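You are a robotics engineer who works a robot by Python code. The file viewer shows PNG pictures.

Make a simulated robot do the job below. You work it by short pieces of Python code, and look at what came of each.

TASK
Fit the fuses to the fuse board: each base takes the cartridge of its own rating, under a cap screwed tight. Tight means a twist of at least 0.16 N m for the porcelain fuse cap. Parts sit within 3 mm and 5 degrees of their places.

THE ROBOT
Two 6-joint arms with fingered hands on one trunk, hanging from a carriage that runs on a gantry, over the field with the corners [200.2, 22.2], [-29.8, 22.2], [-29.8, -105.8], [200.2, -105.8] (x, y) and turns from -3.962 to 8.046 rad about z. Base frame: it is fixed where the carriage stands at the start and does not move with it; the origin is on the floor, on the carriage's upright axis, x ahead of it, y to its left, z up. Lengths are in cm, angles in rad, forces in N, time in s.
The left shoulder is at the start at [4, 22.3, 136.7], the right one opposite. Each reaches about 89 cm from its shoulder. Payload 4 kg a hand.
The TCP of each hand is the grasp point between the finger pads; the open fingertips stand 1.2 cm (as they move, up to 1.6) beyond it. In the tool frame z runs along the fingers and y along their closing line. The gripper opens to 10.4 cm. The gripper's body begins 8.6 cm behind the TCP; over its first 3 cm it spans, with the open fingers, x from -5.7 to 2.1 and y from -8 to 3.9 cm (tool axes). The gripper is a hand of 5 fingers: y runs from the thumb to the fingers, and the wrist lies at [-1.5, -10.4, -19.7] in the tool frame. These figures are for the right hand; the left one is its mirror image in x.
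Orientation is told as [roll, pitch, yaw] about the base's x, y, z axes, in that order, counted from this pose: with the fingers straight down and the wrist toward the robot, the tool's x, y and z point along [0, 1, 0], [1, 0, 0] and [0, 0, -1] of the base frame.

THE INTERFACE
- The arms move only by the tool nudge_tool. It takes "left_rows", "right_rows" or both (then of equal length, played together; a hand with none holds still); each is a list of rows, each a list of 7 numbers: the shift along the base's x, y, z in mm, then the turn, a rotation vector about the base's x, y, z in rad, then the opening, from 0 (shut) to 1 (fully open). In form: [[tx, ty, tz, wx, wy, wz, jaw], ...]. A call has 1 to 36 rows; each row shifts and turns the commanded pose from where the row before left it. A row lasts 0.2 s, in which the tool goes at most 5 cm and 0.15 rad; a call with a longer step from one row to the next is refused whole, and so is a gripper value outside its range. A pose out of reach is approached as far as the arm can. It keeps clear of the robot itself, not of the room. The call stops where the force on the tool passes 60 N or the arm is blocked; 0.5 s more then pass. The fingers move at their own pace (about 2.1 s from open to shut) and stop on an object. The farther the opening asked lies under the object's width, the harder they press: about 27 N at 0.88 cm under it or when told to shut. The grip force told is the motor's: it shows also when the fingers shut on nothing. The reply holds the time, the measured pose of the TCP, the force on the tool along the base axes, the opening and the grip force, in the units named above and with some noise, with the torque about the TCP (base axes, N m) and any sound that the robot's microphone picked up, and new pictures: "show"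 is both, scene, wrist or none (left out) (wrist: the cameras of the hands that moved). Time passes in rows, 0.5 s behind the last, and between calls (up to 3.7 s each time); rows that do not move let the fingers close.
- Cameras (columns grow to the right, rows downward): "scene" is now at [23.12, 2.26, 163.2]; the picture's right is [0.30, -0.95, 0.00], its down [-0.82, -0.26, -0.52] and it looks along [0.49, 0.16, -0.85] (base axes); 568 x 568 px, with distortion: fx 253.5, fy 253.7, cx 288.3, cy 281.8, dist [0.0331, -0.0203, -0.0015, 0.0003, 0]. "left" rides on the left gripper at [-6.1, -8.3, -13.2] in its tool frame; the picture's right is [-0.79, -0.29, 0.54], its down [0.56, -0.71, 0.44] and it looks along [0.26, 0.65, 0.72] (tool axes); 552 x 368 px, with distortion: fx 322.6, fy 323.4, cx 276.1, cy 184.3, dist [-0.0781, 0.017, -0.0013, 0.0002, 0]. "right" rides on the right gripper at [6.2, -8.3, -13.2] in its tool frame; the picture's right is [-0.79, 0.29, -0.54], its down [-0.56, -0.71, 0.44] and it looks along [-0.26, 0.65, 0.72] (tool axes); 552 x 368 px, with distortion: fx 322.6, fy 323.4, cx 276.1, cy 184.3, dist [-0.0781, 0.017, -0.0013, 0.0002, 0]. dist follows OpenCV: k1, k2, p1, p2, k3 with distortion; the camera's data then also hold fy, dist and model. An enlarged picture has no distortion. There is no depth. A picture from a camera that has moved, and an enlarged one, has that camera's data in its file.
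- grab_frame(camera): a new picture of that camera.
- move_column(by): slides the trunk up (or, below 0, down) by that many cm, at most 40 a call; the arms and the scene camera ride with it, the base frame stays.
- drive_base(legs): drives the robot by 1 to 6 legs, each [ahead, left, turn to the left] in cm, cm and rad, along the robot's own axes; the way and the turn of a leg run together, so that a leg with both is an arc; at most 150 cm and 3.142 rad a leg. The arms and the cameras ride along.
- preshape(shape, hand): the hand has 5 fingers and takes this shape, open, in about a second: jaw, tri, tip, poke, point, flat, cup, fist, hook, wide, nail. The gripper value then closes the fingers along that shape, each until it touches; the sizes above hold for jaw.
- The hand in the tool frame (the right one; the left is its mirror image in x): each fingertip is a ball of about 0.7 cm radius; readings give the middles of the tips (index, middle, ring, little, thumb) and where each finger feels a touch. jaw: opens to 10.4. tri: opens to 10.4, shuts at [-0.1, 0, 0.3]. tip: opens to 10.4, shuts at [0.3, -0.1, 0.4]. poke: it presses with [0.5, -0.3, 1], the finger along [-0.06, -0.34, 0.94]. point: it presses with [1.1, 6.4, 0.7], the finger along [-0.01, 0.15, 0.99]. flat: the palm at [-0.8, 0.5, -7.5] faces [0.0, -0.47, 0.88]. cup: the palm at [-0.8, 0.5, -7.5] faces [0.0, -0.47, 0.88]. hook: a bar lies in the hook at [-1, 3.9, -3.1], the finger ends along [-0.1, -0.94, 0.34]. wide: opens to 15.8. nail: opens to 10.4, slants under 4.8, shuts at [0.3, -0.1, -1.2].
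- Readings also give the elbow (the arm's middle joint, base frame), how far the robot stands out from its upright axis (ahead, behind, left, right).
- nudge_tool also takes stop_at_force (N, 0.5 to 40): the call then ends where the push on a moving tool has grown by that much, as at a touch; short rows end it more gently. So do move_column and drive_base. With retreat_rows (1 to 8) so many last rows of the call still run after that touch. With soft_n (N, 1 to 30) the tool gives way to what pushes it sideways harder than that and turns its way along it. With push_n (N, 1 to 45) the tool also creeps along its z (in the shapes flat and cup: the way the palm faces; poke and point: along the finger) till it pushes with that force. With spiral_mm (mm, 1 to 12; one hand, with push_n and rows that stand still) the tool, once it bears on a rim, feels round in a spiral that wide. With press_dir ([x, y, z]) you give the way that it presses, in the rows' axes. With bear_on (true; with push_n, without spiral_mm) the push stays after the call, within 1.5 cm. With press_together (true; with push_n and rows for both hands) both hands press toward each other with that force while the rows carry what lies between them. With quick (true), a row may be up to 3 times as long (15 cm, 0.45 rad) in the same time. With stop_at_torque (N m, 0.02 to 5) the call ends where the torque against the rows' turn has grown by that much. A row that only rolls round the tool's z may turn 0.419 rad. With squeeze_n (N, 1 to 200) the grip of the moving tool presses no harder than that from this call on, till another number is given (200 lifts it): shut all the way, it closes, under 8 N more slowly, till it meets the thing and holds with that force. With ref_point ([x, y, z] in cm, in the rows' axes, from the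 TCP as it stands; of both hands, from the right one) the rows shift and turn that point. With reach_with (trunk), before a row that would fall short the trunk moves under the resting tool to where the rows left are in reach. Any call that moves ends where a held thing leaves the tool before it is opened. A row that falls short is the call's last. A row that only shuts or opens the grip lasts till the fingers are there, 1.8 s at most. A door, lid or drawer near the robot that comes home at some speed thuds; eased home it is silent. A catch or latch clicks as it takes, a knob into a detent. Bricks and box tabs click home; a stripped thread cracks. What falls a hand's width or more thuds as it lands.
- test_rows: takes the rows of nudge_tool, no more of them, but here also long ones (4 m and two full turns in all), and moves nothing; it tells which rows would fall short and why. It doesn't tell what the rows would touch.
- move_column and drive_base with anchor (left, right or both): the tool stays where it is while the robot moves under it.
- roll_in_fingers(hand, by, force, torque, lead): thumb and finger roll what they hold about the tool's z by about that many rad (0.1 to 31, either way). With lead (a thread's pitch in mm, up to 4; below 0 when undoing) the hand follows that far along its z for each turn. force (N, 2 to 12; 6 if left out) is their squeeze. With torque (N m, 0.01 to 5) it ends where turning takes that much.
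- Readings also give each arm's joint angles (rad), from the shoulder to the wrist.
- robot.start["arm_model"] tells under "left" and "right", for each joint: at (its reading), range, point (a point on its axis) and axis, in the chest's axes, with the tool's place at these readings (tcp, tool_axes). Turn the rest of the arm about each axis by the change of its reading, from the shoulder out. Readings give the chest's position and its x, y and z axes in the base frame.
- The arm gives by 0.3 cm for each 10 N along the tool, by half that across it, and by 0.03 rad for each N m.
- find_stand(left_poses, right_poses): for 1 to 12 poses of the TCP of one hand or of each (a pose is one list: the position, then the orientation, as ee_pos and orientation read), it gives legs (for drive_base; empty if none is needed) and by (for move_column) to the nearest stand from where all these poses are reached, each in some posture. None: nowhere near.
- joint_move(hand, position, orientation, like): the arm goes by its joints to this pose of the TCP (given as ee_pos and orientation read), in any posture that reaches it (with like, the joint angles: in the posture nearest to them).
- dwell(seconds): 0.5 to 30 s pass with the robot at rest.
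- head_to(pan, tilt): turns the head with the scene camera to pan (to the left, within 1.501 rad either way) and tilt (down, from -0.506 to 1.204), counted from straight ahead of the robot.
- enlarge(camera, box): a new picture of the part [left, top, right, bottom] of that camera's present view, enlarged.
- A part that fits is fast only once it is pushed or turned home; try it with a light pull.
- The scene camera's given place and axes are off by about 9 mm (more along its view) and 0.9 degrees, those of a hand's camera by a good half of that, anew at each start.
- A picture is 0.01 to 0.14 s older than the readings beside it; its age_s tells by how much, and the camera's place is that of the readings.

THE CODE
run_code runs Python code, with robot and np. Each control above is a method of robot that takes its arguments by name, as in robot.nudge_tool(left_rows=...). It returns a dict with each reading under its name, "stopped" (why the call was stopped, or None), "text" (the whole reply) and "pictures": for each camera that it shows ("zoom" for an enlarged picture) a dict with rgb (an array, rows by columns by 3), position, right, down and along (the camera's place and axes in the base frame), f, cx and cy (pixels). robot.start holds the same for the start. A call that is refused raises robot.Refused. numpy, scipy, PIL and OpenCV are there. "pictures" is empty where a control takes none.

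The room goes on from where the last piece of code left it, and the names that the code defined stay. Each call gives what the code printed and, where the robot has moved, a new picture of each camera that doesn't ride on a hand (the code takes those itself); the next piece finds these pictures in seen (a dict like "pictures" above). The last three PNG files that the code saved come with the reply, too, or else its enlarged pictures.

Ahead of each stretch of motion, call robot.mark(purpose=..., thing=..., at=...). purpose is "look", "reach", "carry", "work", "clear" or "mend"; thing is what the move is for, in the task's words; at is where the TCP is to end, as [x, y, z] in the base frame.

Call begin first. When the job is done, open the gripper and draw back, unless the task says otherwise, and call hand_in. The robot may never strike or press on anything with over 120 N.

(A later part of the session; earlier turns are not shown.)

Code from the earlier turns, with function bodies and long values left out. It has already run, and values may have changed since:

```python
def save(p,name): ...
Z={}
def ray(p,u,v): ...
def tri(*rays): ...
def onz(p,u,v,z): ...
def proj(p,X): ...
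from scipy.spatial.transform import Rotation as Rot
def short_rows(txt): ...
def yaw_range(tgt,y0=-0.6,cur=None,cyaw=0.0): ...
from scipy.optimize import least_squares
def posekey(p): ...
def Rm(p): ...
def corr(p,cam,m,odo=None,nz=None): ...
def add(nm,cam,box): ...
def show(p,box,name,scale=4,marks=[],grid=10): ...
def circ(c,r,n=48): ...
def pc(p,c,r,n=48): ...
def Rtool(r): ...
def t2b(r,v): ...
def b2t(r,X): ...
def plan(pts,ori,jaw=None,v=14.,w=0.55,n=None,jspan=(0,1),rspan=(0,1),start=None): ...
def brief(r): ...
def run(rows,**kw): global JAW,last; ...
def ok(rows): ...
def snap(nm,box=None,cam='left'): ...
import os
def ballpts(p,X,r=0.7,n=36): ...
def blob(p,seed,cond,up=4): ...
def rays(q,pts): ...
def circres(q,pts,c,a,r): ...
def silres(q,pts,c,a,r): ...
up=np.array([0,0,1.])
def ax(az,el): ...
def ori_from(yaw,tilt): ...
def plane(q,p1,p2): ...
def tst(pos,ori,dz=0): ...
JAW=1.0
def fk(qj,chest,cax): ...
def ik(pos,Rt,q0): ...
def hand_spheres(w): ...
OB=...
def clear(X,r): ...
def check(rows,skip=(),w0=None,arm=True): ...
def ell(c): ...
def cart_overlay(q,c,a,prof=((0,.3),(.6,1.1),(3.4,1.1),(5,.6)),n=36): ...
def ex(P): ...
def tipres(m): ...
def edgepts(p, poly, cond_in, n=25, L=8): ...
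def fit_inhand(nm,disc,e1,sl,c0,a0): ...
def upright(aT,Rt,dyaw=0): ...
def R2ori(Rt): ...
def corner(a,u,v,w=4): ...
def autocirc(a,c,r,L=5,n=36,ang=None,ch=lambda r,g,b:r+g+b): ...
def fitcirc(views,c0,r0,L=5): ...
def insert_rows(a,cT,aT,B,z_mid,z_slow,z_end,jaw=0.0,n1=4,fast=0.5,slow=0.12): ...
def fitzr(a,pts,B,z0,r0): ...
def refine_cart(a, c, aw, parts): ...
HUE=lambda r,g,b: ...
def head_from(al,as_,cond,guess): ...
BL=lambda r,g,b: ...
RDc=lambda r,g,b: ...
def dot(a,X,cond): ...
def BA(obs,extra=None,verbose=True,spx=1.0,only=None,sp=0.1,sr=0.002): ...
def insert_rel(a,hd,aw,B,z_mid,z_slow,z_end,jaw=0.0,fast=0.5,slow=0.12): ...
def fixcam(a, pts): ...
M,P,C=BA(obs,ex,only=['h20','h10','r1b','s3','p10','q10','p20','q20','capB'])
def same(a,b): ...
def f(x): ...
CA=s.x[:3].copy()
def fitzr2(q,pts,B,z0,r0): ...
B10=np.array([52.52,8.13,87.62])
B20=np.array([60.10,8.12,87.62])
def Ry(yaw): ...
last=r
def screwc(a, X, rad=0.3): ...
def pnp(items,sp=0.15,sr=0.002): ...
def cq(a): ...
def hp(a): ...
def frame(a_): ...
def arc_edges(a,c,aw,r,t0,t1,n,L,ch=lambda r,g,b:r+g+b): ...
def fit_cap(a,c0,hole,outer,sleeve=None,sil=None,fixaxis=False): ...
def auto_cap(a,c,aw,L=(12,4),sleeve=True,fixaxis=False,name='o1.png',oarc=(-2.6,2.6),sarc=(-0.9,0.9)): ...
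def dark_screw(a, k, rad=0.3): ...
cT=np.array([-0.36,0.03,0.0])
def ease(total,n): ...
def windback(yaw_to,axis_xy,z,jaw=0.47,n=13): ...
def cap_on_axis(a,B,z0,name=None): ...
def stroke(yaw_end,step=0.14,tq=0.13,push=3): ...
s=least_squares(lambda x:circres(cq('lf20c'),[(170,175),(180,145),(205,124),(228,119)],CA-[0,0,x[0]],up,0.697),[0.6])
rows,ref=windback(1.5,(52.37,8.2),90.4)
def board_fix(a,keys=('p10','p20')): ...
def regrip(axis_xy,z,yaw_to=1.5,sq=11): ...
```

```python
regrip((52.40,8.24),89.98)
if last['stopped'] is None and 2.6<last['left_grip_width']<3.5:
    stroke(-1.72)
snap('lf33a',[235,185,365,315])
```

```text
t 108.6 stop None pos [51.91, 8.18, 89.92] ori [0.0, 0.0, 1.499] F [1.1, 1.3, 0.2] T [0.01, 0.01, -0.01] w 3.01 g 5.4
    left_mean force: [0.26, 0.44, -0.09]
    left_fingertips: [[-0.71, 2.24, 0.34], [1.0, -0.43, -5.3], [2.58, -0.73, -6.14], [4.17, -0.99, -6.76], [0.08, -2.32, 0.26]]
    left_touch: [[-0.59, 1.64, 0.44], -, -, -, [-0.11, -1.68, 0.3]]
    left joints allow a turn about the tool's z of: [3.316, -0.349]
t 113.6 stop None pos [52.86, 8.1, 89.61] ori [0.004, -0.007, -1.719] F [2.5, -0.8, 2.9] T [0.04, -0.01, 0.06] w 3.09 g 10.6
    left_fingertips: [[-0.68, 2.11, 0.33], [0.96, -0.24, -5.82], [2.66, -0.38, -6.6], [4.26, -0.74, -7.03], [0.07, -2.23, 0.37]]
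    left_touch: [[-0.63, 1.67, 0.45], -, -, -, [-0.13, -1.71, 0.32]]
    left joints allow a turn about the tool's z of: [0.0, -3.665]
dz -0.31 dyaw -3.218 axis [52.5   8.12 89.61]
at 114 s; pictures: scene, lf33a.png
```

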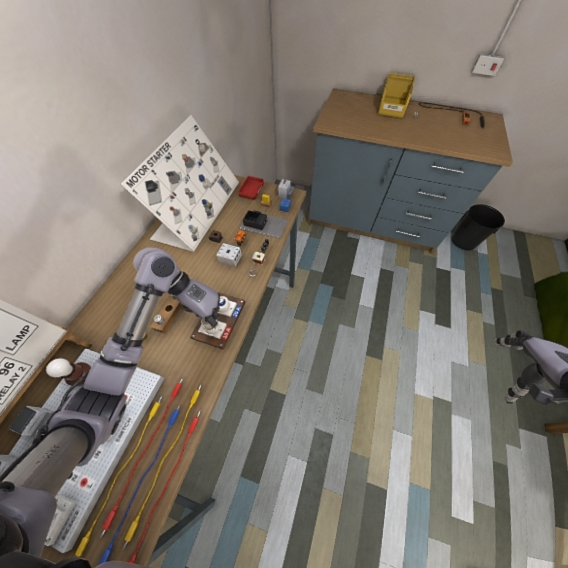

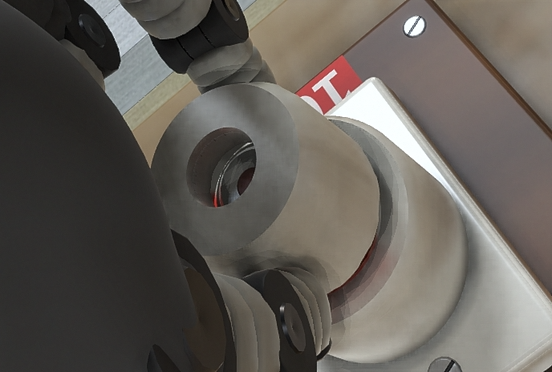

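```python
regrip((52.44,8.22),89.82)
if last['stopped'] is None and 2.6<last['left_grip_width']<3.5:
    stroke(-1.72,step=0.1,tq=0.12)
snap('lf34a',[235,185,365,315])
```

```text
t 119.8 stop None pos [52.05, 8.19, 89.76] ori [-0.011, 0.008, 1.5] F [1.9, -0.1, -0.2] T [0.0, -0.01, 0.0] w 2.98 g 11.0
    left_mean force: [-0.02, 0.13, -0.07]
    left_fingertips: [[-0.68, 2.11, 0.33], [1.11, -0.39, -5.25], [2.6, -0.62, -6.02], [4.18, -0.94, -6.64], [0.09, -2.19, 0.26]]
    left_touch: [[-0.57, 1.71, 0.41], -, -, -, [-0.13, -1.75, 0.31]]
    left joints allow a turn about the tool's z of: [3.316, -0.349]
t 126.8 stop stopped in row 32 (left hand): the torque grew by the amount asked; the commanded pose is now the measured one pos [52.75, 8.34, 89.43] ori [-0.002, 0.006, -1.521] F [2.6, -0.1, 2.9] T [0.0, 0.0, 0.1] w 2.98 g 10.9
    left_fingertips: [[-0.68, 2.11, 0.33], [0.97, -0.31, -5.78], [2.76, -0.5, -6.43], [4.26, -0.69, -7.03], [-0.08, -2.28, 0.32]]
    left_touch: [[-0.71, 1.78, 0.39], -, -, -, [-0.23, -1.73, 0.28]]
    left joints allow a turn about the tool's z of: [0.175, -3.491]
    stopped in row 32 (left hand): the torque grew by the amount asked; the commanded pose is now the measured one
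dz -0.33 dyaw -3.021 axis [52.39  8.29 89.43]
at 127 s; pictures: scene, lf34a.png
```

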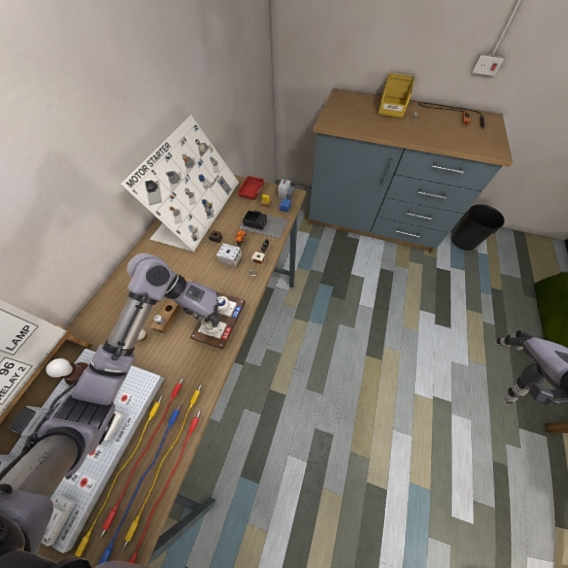

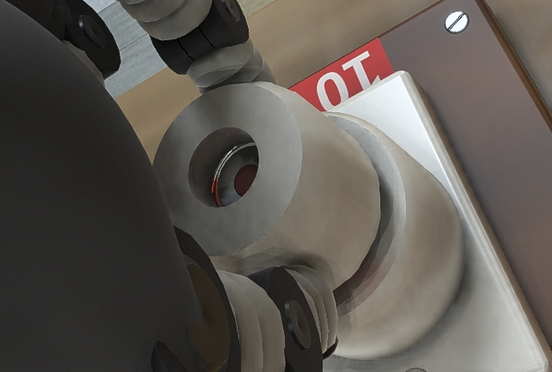

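```python
def tighten(total,tq,step=0.025,sq=18):
    ref=Rtool(last)@cT; ref[2]=0; y0=last['left_orientation'][2]
    rows=[[0,0,0,0,0,-step,0] for i in range(int(round(total/step)))]
    run(rows,stop_at_torque=tq,ref_point=[float(x) for x in ref],squeeze_n=sq)
    F=np.array(last['left_wrist_force']); T=np.array(last['left_wrist_torque']); r_=Rtool(last)@cT/100
    print('dyaw',round(last['left_orientation'][2]-y0,3),'torque about the cap axis',round(T[2]-np.cross(r_,F)[2],3))
tighten(0.225,0.15)
snap('lf35a',[235,185,365,315])
```

```text
t 130.7 stop None pos [52.77, 8.17, 89.54] ori [0.003, 0.008, -1.735] F [2.6, 0.0, 1.2] T [-0.03, 0.0, 0.25] w 2.83 g 18.0
    left_fingertips: [[-0.68, 2.05, 0.41], [0.97, -0.31, -5.78], [2.76, -0.5, -6.43], [4.26, -0.69, -7.03], [-0.08, -2.28, 0.32]]
    left_touch: [[-0.75, 1.63, 0.41], -, -, -, [-0.08, -1.69, 0.32]]
    left joints allow a turn about the tool's z of: [0.0, -3.665]
dyaw -0.214 torque about the cap axis 0.251
at 131 s; pictures: scene, lf35a.png
```

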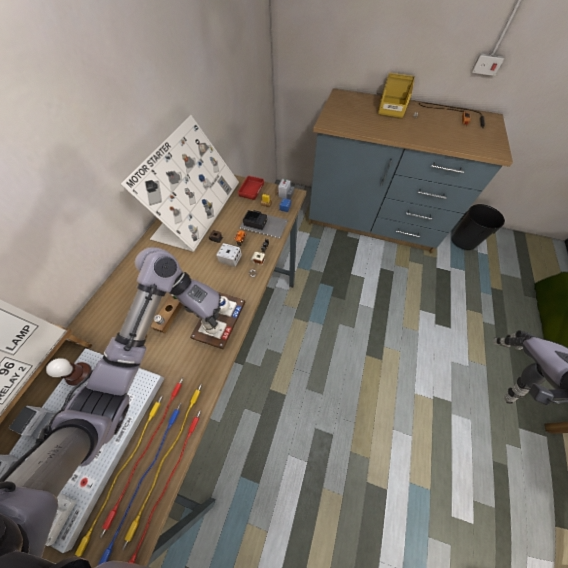

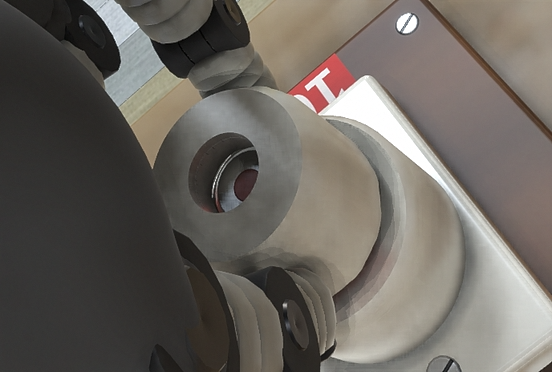

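```python
r=robot.dwell(seconds=0.5); last=r; brief(r)
CB=(onz(C['c'],107,373.5,86.58)+onz(C['c1'],91.5,407,86.58))/2; print(CB,onz(C['b1'],119.5,467,86.58),CA)
OB.pop('red10'); OB['cap10']=(52.52,8.13,1.72,90.7); OB['capB']=(CB[0],CB[1],1.72,86.6)
yawB=0.5; tcpB=CB+[0,0,-1.2]-Ry(yawB)@np.array([-0.38,-0.02,0.33]); hov=tcpB+[-0.1,0.1,3.3]; print(tcpB)
p0=np.array(last['left_ee_pos']); J0=JAW; JAW=0.5
rows=plan([p0+[0,0,2.8],p0+[-1.5,3,4.6],hov+[1.5,-4,3.4],hov+[0.1,-0.3,1.3],hov],yawB,0.5,n=23,rspan=(0.06,0.97))
JAW=J0
rows=[[0,0,0,0,0,0,0.5]]+rows
check(rows,w0=5.1); print(ok(rows),np.abs(np.array(rows)).max(0).round(3).tolist()); check(rows+[[0.3,-0.3,-11,0,0,0,0.5]]*3,w0=5.1)
```

```text
t 131.2 stop None pos [52.76, 8.18, 89.53] ori [0.001, 0.008, -1.735] F [2.0, 0.8, 0.3] T [0.0, -0.02, 0.23] w 2.83 g 18.1
    left_mean force: [2.65, 0.43, -0.07]
    left_fingertips: [[-0.68, 2.05, 0.41], [0.97, -0.31, -5.78], [2.76, -0.5, -6.43], [4.26, -0.69, -7.03], [0.02, -2.24, 0.3]]
    left_touch: [[-0.65, 1.59, 0.39], -, -, -, [-0.05, -1.67, 0.29]]
[43.92 28.19 86.58] [45.02  8.49 86.58] [45.    8.47 86.61]
[43.75 28.54 85.71]
clearances (cm,row,sphere) {'b10': (1.13, 0, 0), 'cap10': (0.81, 1, 0), 'capB': (1.85, 23, 0)} forearm 9.6 q [-0.85  1.34  0.    2.    0.09 -0.77  1.65]
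left hand would fall short: row 13, 14, 15, 16, 17, 18, 19, 20, 21 (row 13: the arm can't take that pose from this posture; short by 0.8 cm and 0.07 rad; the last pose is in reach with the trunk moved by 5.0 cm; with reach_with the robot looks for a place from which the rows are in reach)
left fingertips at the last pose, as now bent (base frame): [[45.7, 29.0, 88.5], [42.9, 29.4, 94.7], [42.0, 30.8, 95.4], [41.0, 32.1, 96.0], [41.7, 27.6, 88.6]]
False [6.89, 14.952, 8.371, 0.0, 0.0, 0.139, 0.5]
clearances (cm,row,sphere) {'b10': (1.13, 0, 0), 'cap10': (0.81, 1, 0), 'capB': (0.79, 26, 3), 'rack': (2.27, 26, 0), 'table': (2.46, 26, 0)} forearm 6.9 q [-0.66  1.03  0.    1.95  0.17 -0.8   1.25]
at 131 s; pictures: scene
```

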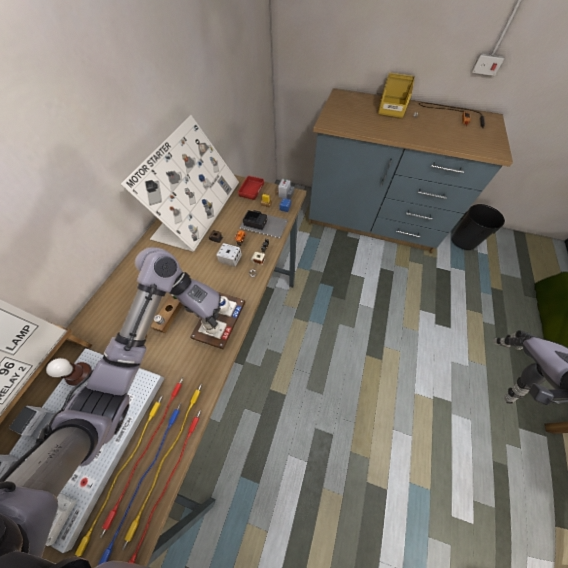

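```python
def jtraj(rows):
    p=np.array(last['left_ee_pos'],float); Rt=Rtool(last); qj=np.array(last['left_joint angles']); Q=[qj]; E=[]
    for row in rows:
        p=p+np.array(row[:3])/10; Rt=Rot.from_rotvec(row[3:6]).as_matrix()@Rt; qj,pts,e=ik(p,Rt,qj); Q.append(qj); E.append(pts[3])
    Q=np.array(Q); E=np.array(E); print('  q min',Q.min(0),'max',Q.max(0),'max step',np.abs(np.diff(Q,axis=0)).max().round(2),'elbow min',E.min(0),'max',E.max(0))
def path_to_B(yawB,n,delay):
    tcpB=CB+[0,0,-1.2]-Ry(yawB)@np.array([-0.38,-0.02,0.33]); hov=tcpB+[-0.1,0.1,3.3]
    t=np.linspace(0,1,n+1)
    sm=lambda a,b:(lambda x:3*x**2-2*x**3)(np.clip((t-a)/(b-a),0,1))
    xy=p0[:2]+np.outer(sm(delay,0.95),hov[:2]-p0[:2])
    z=p0[2]+3.6*sm(-0.02,0.22)-3.6*sm(-0.02,0.22)[0]; z=z+(hov[2]-z[-1])*sm(0.7,1.0)
    rv=(Rot.from_euler('z',yawB)*Rot.from_euler('xyz',last['left_orientation']).inv()).as_rotvec()
    dy=yawB-last['left_orientation'][2]
    w=np.minimum(1,np.minimum(np.arange(1,n+1),np.arange(n,0,-1))/3.); w/=w.sum()
    tv=(Rot.from_euler('z',last['left_orientation'][2])*Rot.from_euler('xyz',last['left_orientation']).inv()).as_rotvec()
    Pp=np.c_[xy,z]
    rows=[[0,0,0,0,0,0,0.5]]+[[*map(float,(Pp[i+1]-Pp[i])*10),float(tv[0]*(i==0)),float(tv[1]*(i==0)),float(dy*w[i]),0.5] for i in range(n)]
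    return rows,tcpB,hov
for yawB,n,delay in [(1.0,22,0.25),(1.0,22,0.4),(1.3,24,0.25),(1.3,24,0.4)]:
    rows,tcpB,hov=path_to_B(yawB,n,delay); print(yawB,n,delay,np.abs(np.array(rows)).max(0).round(3).tolist(),ok(rows+[[0,0,-33,0,0,0,.5]])); jtraj(rows); check(rows+[[0.3,-0.3,-11,0,0,0,0.5]]*3,w0=5.1)
```

```text
left hand would fall short: row 15, 16, 17, 18 (row 15: the arm can't take that pose from this posture; short by 1.5 cm and 0.087 rad; another posture of the arm reaches the last pose; with reach_with the robot looks for a place from which the rows are in reach)
left fingertips at the last pose, as now bent (base frame): [[45.2, 29.8, 85.2], [42.5, 28.8, 91.4], [41.0, 29.6, 92.1], [39.5, 30.3, 92.7], [42.3, 26.6, 85.3]]
1.0 22 0.25 [8.986, 19.75, 9.973, 0.008, 0.002, 0.137, 0.5] False
  q min [-1.08  0.44  0.    1.69  0.15 -1.96 -1.41] max [ 0.29  1.74  0.    2.19  1.23 -0.71  2.45] max step 0.44 elbow min [  7.96  13.45 103.55] max [ 24.56  32.92 132.45]
clearances (cm,row,sphere) {'b10': (1.13, 0, 0), 'cap10': (0.81, 0, 0), 'capB': (0.78, 24, 3), 'table': (2.46, 25, 0)} forearm 10.7 q [-1.27  1.93  0.    1.98  0.13 -0.94  2.73]
left hand would fall short: row 18 (row 18: the arm can't take that pose from this posture; short by 2.8 cm and 0.14 rad; another posture of the arm reaches the last pose; with reach_with the robot looks for a place from which the rows are in reach)
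left fingertips at the last pose, as now bent (base frame): [[45.2, 29.8, 85.2], [42.4, 28.8, 91.4], [41.0, 29.7, 92.1], [39.5, 30.3, 92.7], [42.3, 26.7, 85.3]]
1.0 22 0.4 [11.406, 25.068, 9.973, 0.008, 0.002, 0.137, 0.5] False
  q min [-1.08  0.44  0.    1.69  0.15 -1.96 -1.41] max [ 0.29  1.74  0.    2.22  1.23 -0.94  2.45] max step 0.43 elbow min [  6.64  13.45 103.18] max [ 24.56  32.93 132.45]
clearances (cm,row,sphere) {'b10': (1.13, 0, 0), 'cap10': (0.81, 0, 0), 'capB': (0.78, 24, 3), 'table': (2.46, 25, 0)} forearm 9.1 q [-1.27  1.93  0.    1.98  0.13 -0.94  2.73]
left hand would fall short: row 18 (row 18: the arm can't take that pose from this posture; short by 1.1 cm and 0.07 rad; another posture of the arm reaches the last pose; with reach_with the robot looks for a place from which the rows are in reach)
left fingertips at the last pose, as now bent (base frame): [[44.7, 30.1, 85.2], [42.4, 28.4, 91.4], [40.7, 28.8, 92.1], [39.1, 28.9, 92.7], [42.8, 26.3, 85.3]]
1.3 24 0.25 [8.297, 18.043, 9.27, 0.008, 0.002, 0.138, 0.5] False
  q min [-0.71  0.44  0.    1.69  0.   -1.96 -1.41] max [ 0.29  1.28  0.    2.22  1.23 -0.98  1.59] max step 0.31 elbow min [  5.76  13.45 103.55] max [ 24.56  31.48 123.  ]
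clearances (cm,row,sphere) {'b10': (1.13, 0, 0), 'cap10': (0.81, 0, 0), 'capB': (0.76, 26, 3), 'table': (2.46, 27, 0)} forearm 9.0 q [-0.28  0.59  0.    1.91 -0.08 -1.52  1.5 ]
1.3 24 0.4 [10.531, 22.902, 9.27, 0.008, 0.002, 0.138, 0.5] True
  q min [-0.48  0.44  0.    1.69  0.   -1.96 -1.41] max [ 0.29  0.92  0.    2.23  1.23 -1.27  1.54] max step 0.21 elbow min [  5.71  13.45 102.07] max [ 24.56  25.8  112.42]
clearances (cm,row,sphere) {'b10': (1.13, 0, 0), 'cap10': (0.81, 0, 0), 'capB': (0.76, 26, 3), 'table': (2.46, 27, 0)} forearm 8.0 q [-0.28  0.59  0.    1.91 -0.08 -1.52  1.5 ]
at 131 s; pictures: scene
```

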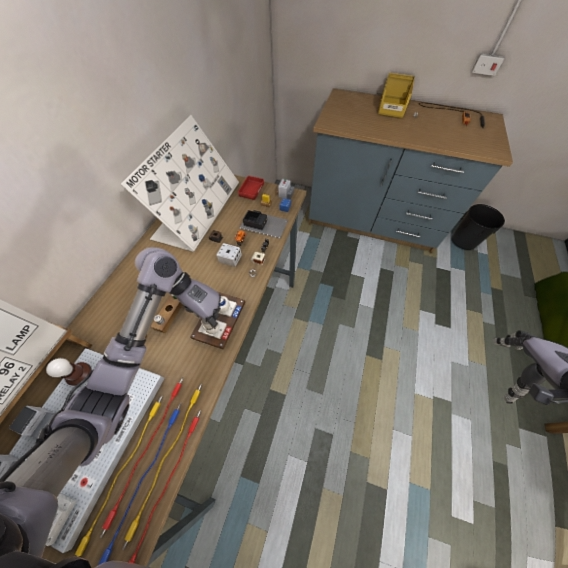

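```python
for yawB,n,delay in [(1.5,25,0.45),(1.5,25,0.5),(1.6,26,0.5)]:
    rows,tcpB,hov=path_to_B(yawB,n,delay)
    tgB=np.array([B20[0],B20[1],94.9])-Ry(yawB)@np.array([-.37,0,-.7])
    more=[[0,0,-33,0,0,0,.5],[0,0,40,0,0,0,0],[10,-10,40,0,0,0,0]]+[[*((tgB+[0,0,0.6]-tcpB-[1,-1,8])*10/4),0,0,0,0]]*4+[[0,0,-38,0,0,0,0]]
    print(yawB,n,delay,np.abs(np.array(rows)).max(0).round(3).tolist(),ok(rows+more)); jtraj(rows); jtraj(rows+more); check(rows+[[0.3,-0.3,-11,0,0,0,0.5]]*3,w0=5.1)
```

```text
1.5 25 0.45 [11.162, 24.141, 8.917, 0.008, 0.002, 0.141, 0.5] True
  q min [-0.33  0.35  0.    1.69 -0.07 -1.96 -1.41] max [ 0.29  0.71  0.    2.22  1.23 -1.38  1.61] max step 0.18 elbow min [ 7.09 10.36 99.95] max [ 24.56  21.04 106.83]
  q min [-0.33 -0.15  0.    1.48 -0.82 -1.96 -1.41] max [ 0.4   0.71  0.    2.22  1.23 -1.38  1.61] max step 0.3 elbow min [ 7.09 -6.57 99.51] max [ 29.02  21.04 106.83]
clearances (cm,row,sphere) {'b10': (1.13, 0, 0), 'cap10': (0.81, 0, 0), 'capB': (0.75, 27, 3), 'table': (2.46, 28, 0), 'rack': (2.69, 28, 3)} forearm 7.0 q [-0.2   0.52  0.    1.86 -0.13 -1.66  1.59]
1.5 25 0.5 [12.34, 26.69, 8.917, 0.008, 0.002, 0.141, 0.5] True
  q min [-0.31  0.26  0.    1.69 -0.07 -1.96 -1.41] max [ 0.29  0.68  0.    2.2   1.23 -1.38  1.61] max step 0.19 elbow min [ 7.48  7.3  98.99] max [ 24.56  20.21 106.  ]
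  q min [-0.31 -0.15  0.    1.48 -0.82 -1.96 -1.41] max [ 0.4   0.68  0.    2.2   1.23 -1.38  1.61] max step 0.3 elbow min [ 7.48 -6.57 98.99] max [ 29.02  20.21 106.  ]
clearances (cm,row,sphere) {'b10': (1.13, 0, 0), 'cap10': (0.81, 0, 0), 'capB': (0.75, 27, 3), 'table': (2.46, 28, 0), 'rack': (2.69, 28, 3)} forearm 7.0 q [-0.2   0.52  0.    1.86 -0.13 -1.66  1.59]
1.6 26 0.5 [11.882, 25.643, 8.571, 0.008, 0.002, 0.139, 0.5] True
  q min [-0.26  0.22  0.    1.69 -0.09 -1.96 -1.41] max [ 0.29  0.63  0.    2.19  1.23 -1.38  1.65] max step 0.17 elbow min [ 8.39  6.11 98.7 ] max [ 24.56  18.88 104.79]
  q min [-0.26 -0.15  0.    1.43 -0.83 -1.98 -1.41] max [ 0.43  0.63  0.    2.19  1.23 -1.38  1.65] max step 0.29 elbow min [ 8.39 -6.53 98.7 ] max [ 29.83  18.88 104.79]
clearances (cm,row,sphere) {'b10': (1.13, 0, 0), 'cap10': (0.81, 0, 0), 'capB': (0.75, 28, 3), 'rack': (2.37, 29, 3), 'table': (2.46, 29, 0)} forearm 7.0 q [-0.15  0.5   0.    1.83 -0.15 -1.72  1.64]
at 131 s; pictures: scene
```

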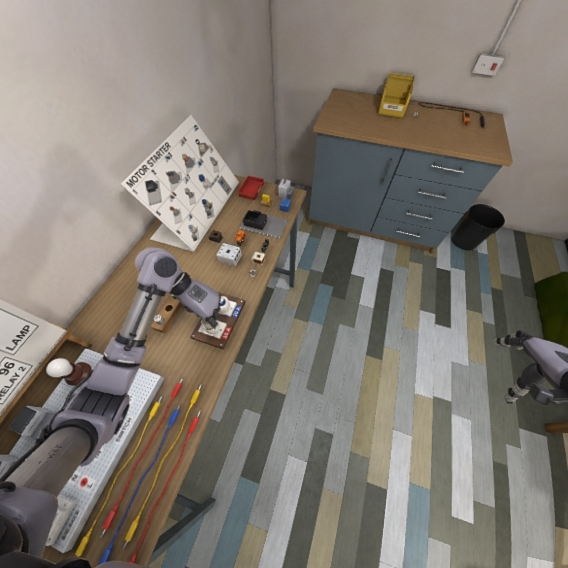

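```python
yawB=1.5; rows,tcpB,hov=path_to_B(yawB,25,0.45)
robot.mark(purpose='clear',thing='porcelain fuse cap',at=[float(p0[0]),float(p0[1]),float(p0[2]+3.5)])
run(rows[:1])
robot.mark(purpose='reach',thing='second porcelain fuse cap',at=[float(x) for x in tcpB])
run(rows[1:])
snap('lf36'); snap('lf36c',[275,222,395,322])
```

```text
t 132.8 stop None pos [52.71, 8.11, 89.43] ori [0.0, 0.008, -1.747] F [-0.1, 0.5, 0.3] T [-0.01, 0.02, -0.02] w 5.22 g 0.0
    left_mean force: [0.73, 0.15, 0.06]
    left_fingertips: [[-0.74, 3.2, 0.4], [0.98, -0.38, -4.88], [2.51, -0.78, -5.59], [4.2, -1.04, -6.21], [0.02, -3.42, 0.25]]
    left joints allow a turn about the tool's z of: [0.0, -3.665]
t 138.3 stop None pos [43.32, 28.38, 89.01] ori [-0.004, -0.006, 1.49] F [1.6, -0.1, -0.5] T [-0.03, -0.01, -0.01] w 5.22 g 0.1
    left_fingertips: [[-0.74, 3.2, 0.4], [0.98, -0.38, -4.88], [2.67, -0.72, -5.49], [4.2, -1.04, -6.21], [0.02, -3.42, 0.25]]
    left joints allow a turn about the tool's z of: [0.698, -0.349]
at 138 s; pictures: scene, lf36.png, lf36c.png
```

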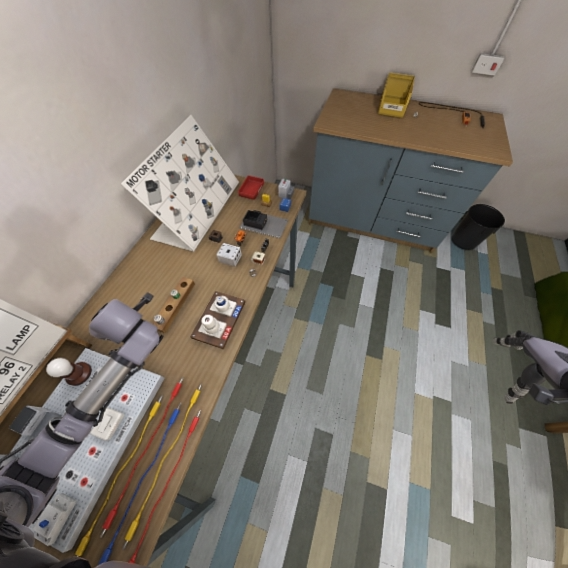

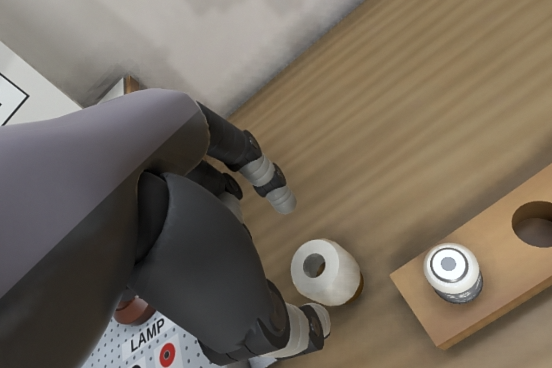

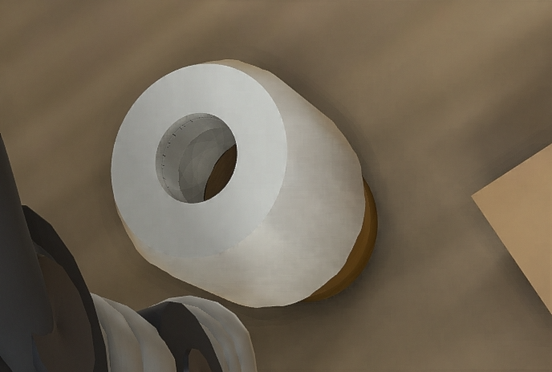

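```python
print(proj(cq('lf36c'),P['r3']),proj(cq('lf36c'),CB))
c,aw=auto_cap('lf36c',CB,-up,L=(14,4,3),fixaxis=True,sarc=(-0.6,0.6))
p,Rt=hp('lf36c'); print('dl',p-last['left_ee_pos'],'CB',CB)
```

```text
[472.88 195.73] [194.33 153.33]
cap top [43.85 28.22 86.43] axis [-0.0, 0.0, -1.0] cost 144.7 61 | tool [-0.32  0.02  2.48] [0.004, -0.003, 1.0]
cap top [43.86 28.21 86.45] axis [-0.0, -0.0, -1.0] cost 28.2 61 | tool [-0.32  0.01  2.47] [0.004, -0.003, 1.0]
cap top [43.86 28.22 86.44] axis [-0.0, -0.0, -1.0] cost 24.6 61 | tool [-0.32  0.02  2.48] [0.004, -0.003, 1.0]
dl [ 0.2  -0.16 -0.1 ] CB [43.92 28.19 86.58]
at 138 s; pictures: o1.png
```

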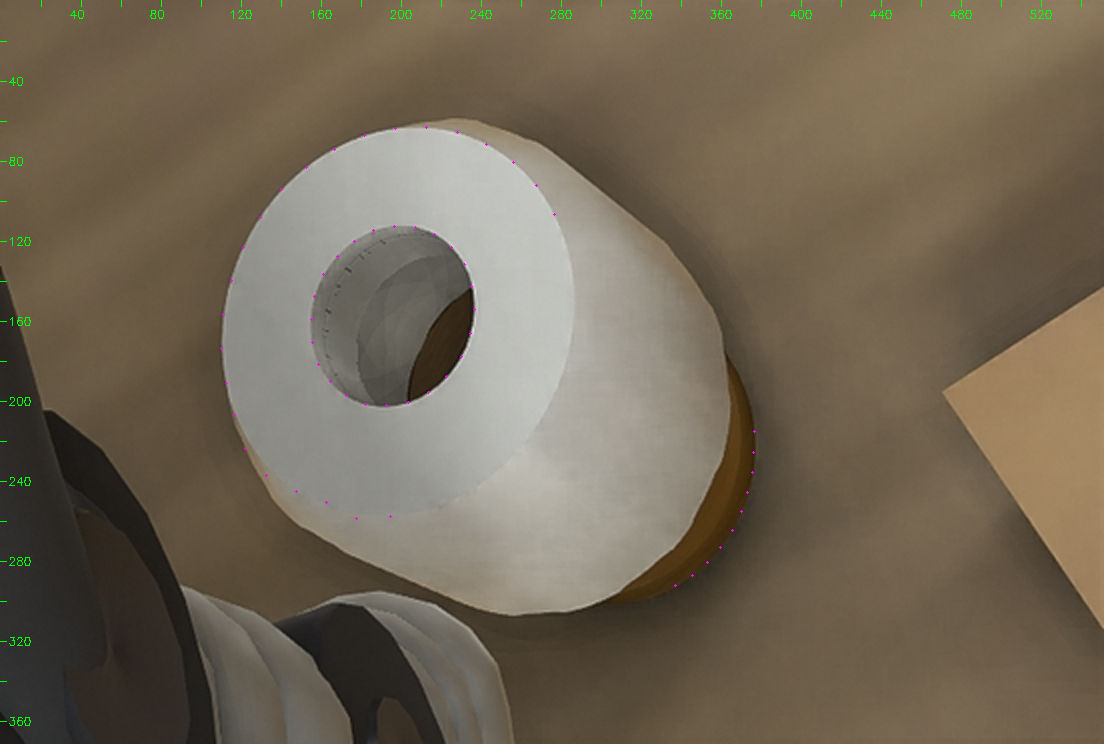

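```python
d=Rt@(np.array([-0.32,0.02,2.45])-np.array([-0.36,0.0,-0.8])); print(d)
rows=plan([np.array(last['left_ee_pos'])+d],None,JAW,n=6)
if ok(rows):
    run(rows); snap('lf37a',[235,185,365,315]); os.remove('lf37a.png')
    p,Rt=hp('lf37a'); c,aw=auto_cap('lf37a',p+Rt@np.array([-0.36,0,-0.8]),-up,L=(14,4),fixaxis=True)
```

```text
[-0.02  0.03 -3.25]
t 139.7 stop None pos [43.37, 28.42, 85.74] ori [-0.004, -0.006, 1.488] F [0.4, 0.4, -0.6] T [0.02, 0.01, -0.01] w 5.22 g 0.1
    left_fingertips: [[-0.74, 3.2, 0.4], [0.98, -0.38, -4.88], [2.67, -0.72, -5.49], [4.2, -1.04, -6.21], [0.02, -3.42, 0.25]]
    left joints allow a turn about the tool's z of: [1.571, -0.524]
cap top [43.81 28.27 86.63] axis [-0.0, 0.0, -1.0] cost 374.9 61 | tool [-0.43  0.   -0.79] [0.003, -0.003, 1.0]
cap top [43.81 28.27 86.62] axis [-0.0, -0.0, -1.0] cost 118.0 61 | tool [-0.43  0.01 -0.78] [0.003, -0.003, 1.0]
at 140 s; pictures: scene, o1.png
```

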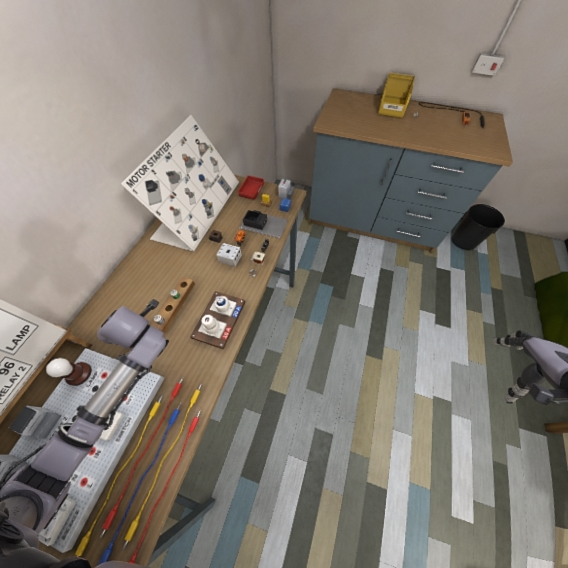

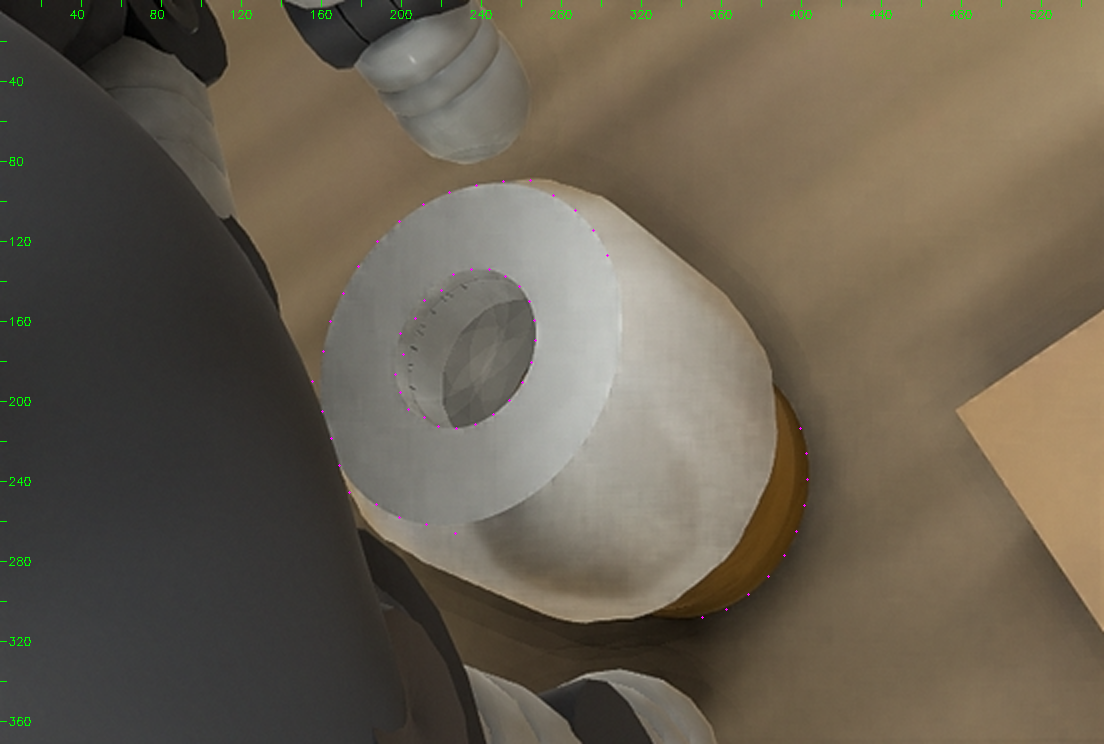

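```python
run([[0,0,0,0,0,0,0.0],[0,0,0,0,0,0,0.0]],squeeze_n=15)
snap('lf38a',[235,185,365,315])
cTc=np.array([-0.37,0.02,-0.72])
p0=np.array(last['left_ee_pos']); tg=np.array([B20[0],B20[1],95.0])-Ry(1.5)@cTc-np.array([0.1,-0.1,0.13])
rows=plan([p0+[0,0,3.0],p0+[1.5,-1.8,7.8],p0+[7,-8.7,9.8],tg+[-2.2,2.7,0.9],tg],1.5,0.0,n=17)
pp=p0.copy();RR=Rtool(last); mn=9
OB.pop('capB',None)
for row in rows:
    pp=pp+np.array(row[:3])/10; RR=Rot.from_rotvec(row[3:6]).as_matrix()@RR; b=pp+RR@cTc-[0,0,4.4]; print(b,end=' ')
print(); check(rows,w0=3.4); jtraj(rows); print(ok(rows))
```

```text
t 141.4 stop None pos [43.36, 28.42, 85.74] ori [-0.004, -0.006, 1.488] F [0.0, 0.3, -0.2] T [-0.02, 0.0, -0.01] w 2.89 g 15.4
    left_mean force: [-0.03, 0.0, 0.23]
    left_fingertips: [[-0.69, 1.78, 0.48], [1.01, -0.39, -5.12], [2.6, -0.76, -5.89], [4.24, -1.0, -6.49], [0.22, -2.39, 0.2]]
    left_touch: [[-0.57, 1.41, 0.4], -, -, -, [0.19, -1.87, 0.34]]
    left joints allow a turn about the tool's z of: [1.571, -0.524]
[43.73 28.41 82.88] [43.73 28.41 84.1 ] [43.76 28.37 85.63] [44.16 27.9  87.61] [44.93 26.97 89.46] [45.91 25.77 90.41] [47.35 23.96 91.15] [49.06 21.81 91.67] [50.75 19.69 91.86] [52.32 17.72 91.83] [53.86 15.8  91.76] [55.32 13.99 91.65] [56.65 12.34 91.51] [57.82 10.9  91.37] [58.78  9.72 91.07] [59.52  8.81 90.72] [60.    8.22 90.47] 
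clearances (cm,row,sphere) {} forearm 8.2 q [ 0.4  -0.15  0.    1.53 -0.82 -1.81  1.29]
  q min [-0.21 -0.15  0.    1.53 -0.82 -1.96  1.22] max [ 0.4   0.62  0.    2.04 -0.05 -1.64  1.61] max step 0.12 elbow min [ 9.52 -6.55 99.65] max [ 28.79  18.39 104.24]
True
at 141 s; pictures: scene, lf38a.png
```

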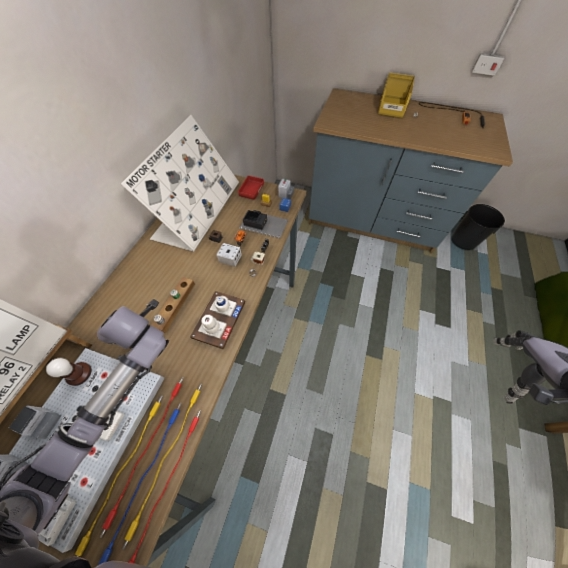

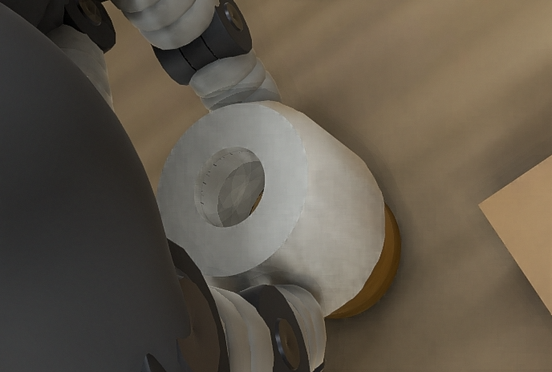

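```python
cTc=np.array([-0.35,-0.2,-0.72])
tg=np.array([B20[0],B20[1],95.15])-Ry(1.5)@cTc-np.array([0.1,-0.1,0.13])
rows=plan([p0+[0,0,3.0],p0+[1.5,-1.8,7.8],p0+[7,-8.7,9.8],tg+[-2.2,2.7,0.8],tg],1.5,0.0,n=17)
robot.mark(purpose='carry',thing='second porcelain fuse cap',at=[float(tg[0]),float(tg[1]),91.0])
if ok(rows):
    run(rows); snap('lf39'); snap('lf39a',[235,185,365,315]); snap('lf39b',[290,215,460,368]); os.remove('lf39a.png')
    for a in('lf39','lf39b'): print(a,{k:proj(cq(a),P[k]).round(1).tolist() for k in('s1','s2','p20','lb','k1','k2','k3')})
```

```text
t 145.3 stop None pos [59.57, 8.35, 94.06] ori [0.0, 0.005, 1.496] F [-0.4, -0.2, -0.3] T [0.01, -0.01, 0.0] w 2.78 g 15.1
    left_fingertips: [[-0.72, 1.89, 0.41], [0.98, -0.32, -5.77], [2.73, -0.45, -6.52], [4.3, -0.65, -7.07], [-0.02, -2.47, 0.27]]
    left_touch: [[-0.65, 1.56, 0.39], -, -, -, [-0.22, -1.83, 0.27]]
    left joints allow a turn about the tool's z of: [3.142, -0.349]
lf39 {'s1': [376.0, 216.4], 's2': [452.6, 322.1], 'p20': [380.8, 327.3], 'lb': [380.2, 378.5], 'k1': [515.0, 18.7], 'k2': [496.7, 33.4], 'k3': [477.9, 47.7]}
lf39b {'s1': [269.5, 3.7], 's2': [458.6, 257.5], 'p20': [284.4, 265.3], 'lb': [286.0, 391.3], 'k1': [618.3, -470.4], 'k2': [569.5, -432.2], 'k3': [520.6, -395.7]}
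at 145 s; pictures: scene, lf39.png, lf39b.png
```

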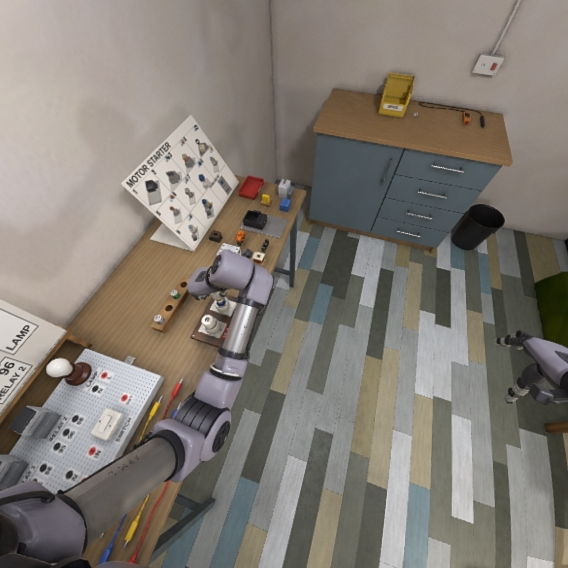

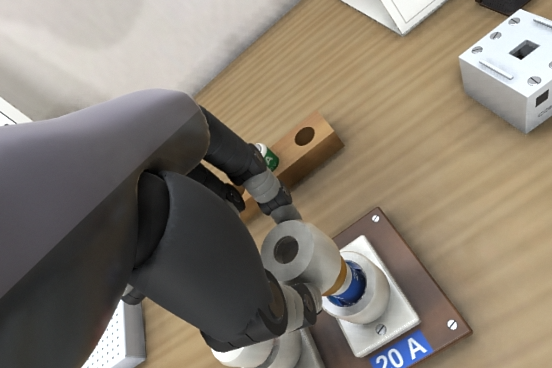

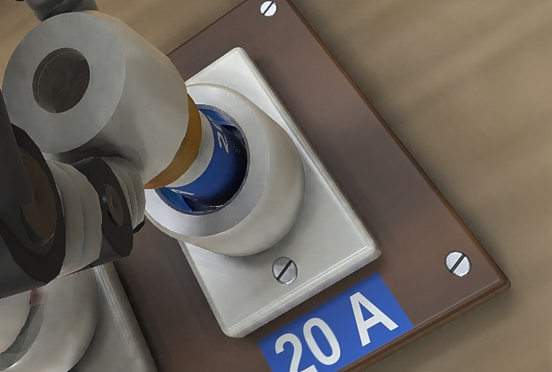

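```python
snap('lf39c',[440,0,552,90]); os.remove('lf39c.png')
pnp([('lf39b','p20',285,270.5),('lf39b','s2',458,264),('lf39b','s1',269,9),dark_screw('lf39c','k1',0.4),dark_screw('lf39c','k2',0.4),dark_screw('lf39c','k3',0.4)])
p,Rt=hp('lf39a')
c,aw=auto_cap('lf39a',p+Rt@cTc,-up,L=(12,5,3),sarc=(-0.9,0.9),name=None)
print('top-B',c-B20,'sleeve-B',c+4.4*aw-B20,'dl',p-last['left_ee_pos'])
q=cq('lf39a')
show(Z['lf39a'],(140,60,520,372),'o1.png',2.6,cart_overlay(q,c,aw,prof=((0,.697),(0,1.497),(4.4,1.31)))+pc(q,B20,1.5))
```

```text
pose fix [ 0.07  0.09 -0.03] [ 0.04 -0.07 -4.2 ] res px 8.0
cap top [60.11  8.17 94.86] axis [-0.003, -0.008, -1.0] cost 256.5 61 | tool [-0.42 -0.16 -0.79] [0.002, -0.003, 1.0]
cap top [60.09  8.19 94.83] axis [-0.002, -0.009, -1.0] cost 81.1 61 | tool [-0.4  -0.14 -0.75] [0.002, -0.003, 1.0]
cap top [60.09  8.19 94.83] axis [-0.002, -0.009, -1.0] cost 52.6 61 | tool [-0.4  -0.14 -0.75] [0.001, -0.003, 1.0]
top-B [-0.01  0.07  7.21] sleeve-B [-0.01  0.03  2.81] dl [0.14 0.01 0.02]
at 145 s; pictures: o1.png
```

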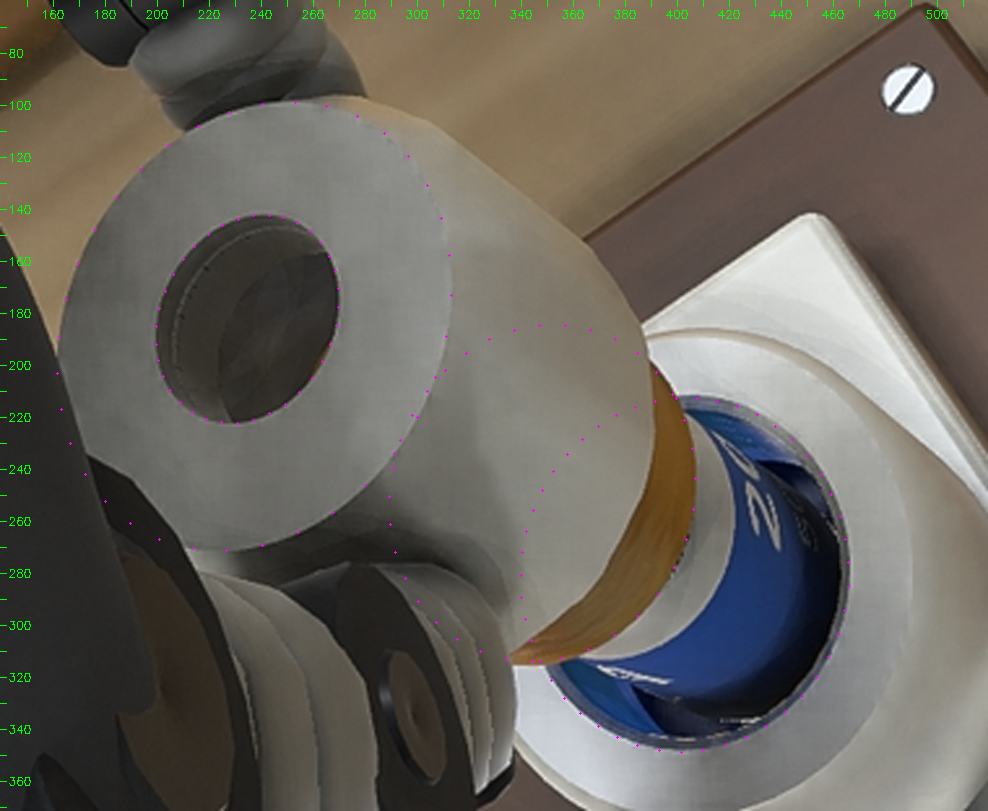

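```python
pnp([('lf39b','p20',285,270.5),('lf39b','s2',458,264),('lf39b','s1',269,9)])
c,aw=auto_cap('lf39a',c,aw,L=(5,3),sarc=(-0.9,0.9),name=None)
off=c+2.5*aw-B20; print('offset',off)
dx,dy=-off[0]*10,-off[1]*10
assert abs(dx)<3 and abs(dy)<3
rows=[[dx*.6,dy*.6,-1.5,0,0,0,0],[dx*.4,dy*.4,-2.5,0,0,0,0]]+[[0,0,-2.5,0,0,0,0]]*4+[[0,0,-4,0,0,0,0]]*3+[[0,0,-1.5,0,0,0,0]]*8
rows=[[float(v) for v in r_] for r_ in rows]
z0=last['left_ee_pos'][2]; c0=c.copy()
if ok(rows):
    run(rows,stop_at_force=3); print('descent',z0-last['left_ee_pos'][2],'sleeve z',c0[2]-4.4-(z0-last['left_ee_pos'][2]))
    snap('lf40a',[235,185,365,315])
```

```text
pose fix [0.09 0.09 0.09] [ 0.47 -0.42 -0.29] res px 0.7
cap top [60.09  8.18 94.96] axis [-0.0, -0.009, -1.0] cost 118.8 61 | tool [-0.4  -0.13 -0.75] [0.0, -0.003, 1.0]
cap top [60.09  8.17 94.96] axis [-0.001, -0.007, -1.0] cost 52.8 61 | tool [-0.4  -0.13 -0.75] [0.001, -0.002, 1.0]
offset [-0.02  0.03  4.84]
t 149.0 stop stopped in row 16 (left hand): the force on the tool changed by as much as was asked; the commanded pose now lies on the row's line, as far along as the tool got pos [59.61, 8.55, 90.85] ori [-0.001, 0.005, 1.496] F [-1.6, 0.0, 0.4] T [0.04, 0.0, 0.02] w 2.79 g 15.3
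    left_fingertips: [[-0.71, 1.75, 0.41], [0.98, -0.32, -5.77], [2.73, -0.45, -6.52], [4.3, -0.65, -7.07], [0.02, -2.4, 0.35]]
    left_touch: [[-0.73, 1.52, 0.38], -, -, -, [-0.03, -1.92, 0.34]]
    left joints allow a turn about the tool's z of: [3.142, -0.524]
    stopped in row 16 (left hand): the force on the tool changed by as much as was asked; the commanded pose now lies on the row's line, as far along as the tool got
descent 3.210000000000008 sleeve z 87.34686868244462
at 149 s; pictures: scene, lf40a.png
```

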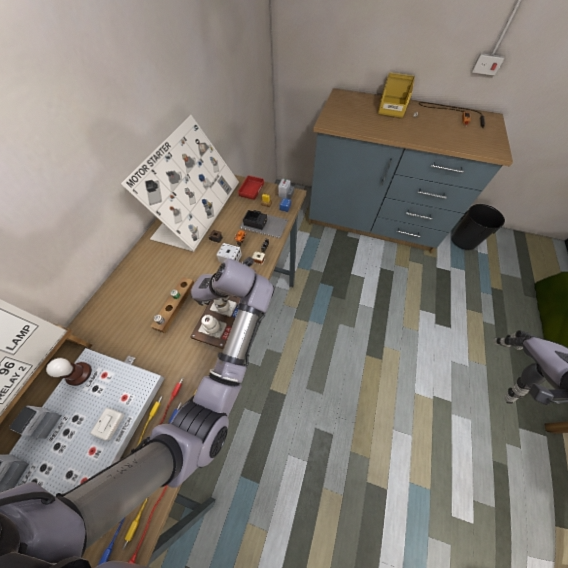

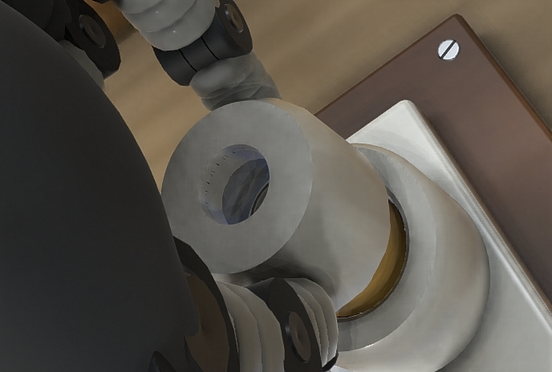

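```python
cT=np.array([-0.39,-0.18,0.0]); OB.pop('blue',None)
rows=[[0,0,-0.5,0,0,-0.14,0.47]]*22
check(rows,w0=4.9); print(robot.test_rows(left_rows=rows)['text'].split('\n')[0])
robot.mark(purpose='work',thing='second porcelain fuse cap',at=[60.4,8.3,89.6])
stroke(-1.6,tq=0.2)
snap('lf41a',[235,185,365,315])
```

```text
clearances (cm,row,sphere) {'b20': (1.21, 21, 0), 'cap10': (1.44, 9, 3), 'b10': (2.2, 10, 3)} forearm 9.2 q [ 0.48  0.37  0.    1.42  1.03 -1.89 -1.42]
every row is in reach
t 154.1 stop None pos [60.56, 7.89, 90.66] ori [0.003, 0.001, -1.601] F [-2.0, -0.5, 1.4] T [0.01, 0.03, 0.03] w 2.75 g 14.7
    left_fingertips: [[-0.71, 1.75, 0.41], [0.98, -0.32, -5.77], [2.73, -0.45, -6.52], [4.3, -0.65, -7.07], [-0.08, -2.43, 0.26]]
    left_touch: [[-0.72, 1.38, 0.47], -, -, -, [-0.05, -1.82, 0.32]]
    left joints allow a turn about the tool's z of: [0.175, -3.665]
dz -0.19 dyaw -3.097 axis [60.18  8.08 90.66]
at 154 s; pictures: scene, lf41a.png
```

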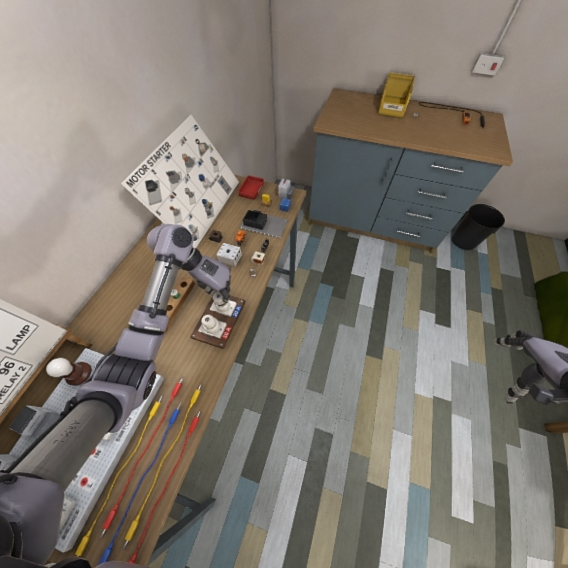

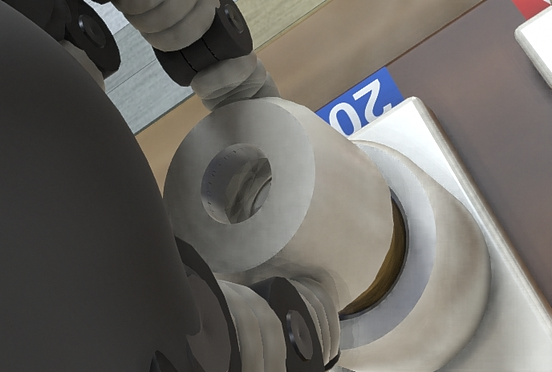

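```python
cT=np.array([-0.36,-0.03,0.0])
rows,ref=windback(1.65,(59.98,8.28),90.55)
print(robot.test_rows(left_rows=rows+[[0,0,0,0,0,-0.138,0]]*24)['text'].split('\n')[0]); print(rows[1])
regrip((59.98,8.28),90.55,yaw_to=1.65)
print('axis',t2b(last,cT))
if last['stopped'] is None and 2.6<last['left_grip_width']<3.5 and np.linalg.norm(last['left_wrist_force'])<7:
    stroke(-1.66)
snap('lf42a',[235,185,365,315])
```

```text
Traceback (most recent call last):
  File "code98", line 3, in <module>
    print(robot.test_rows(left_rows=rows+[[0,0,0,0,0,-0.138,0]]*24)['text'].split('\n')[0]); print(rows[1])
          ~~~~~~~~~~~~~~~^^^^^^^^^^^^^^^^^^^^^^^^^^^^^^^^^^^^^^^^^^
Refused: the rows must be a list of 1 to 36 entries
at 154 s; pictures: none, as the robot has not moved
```

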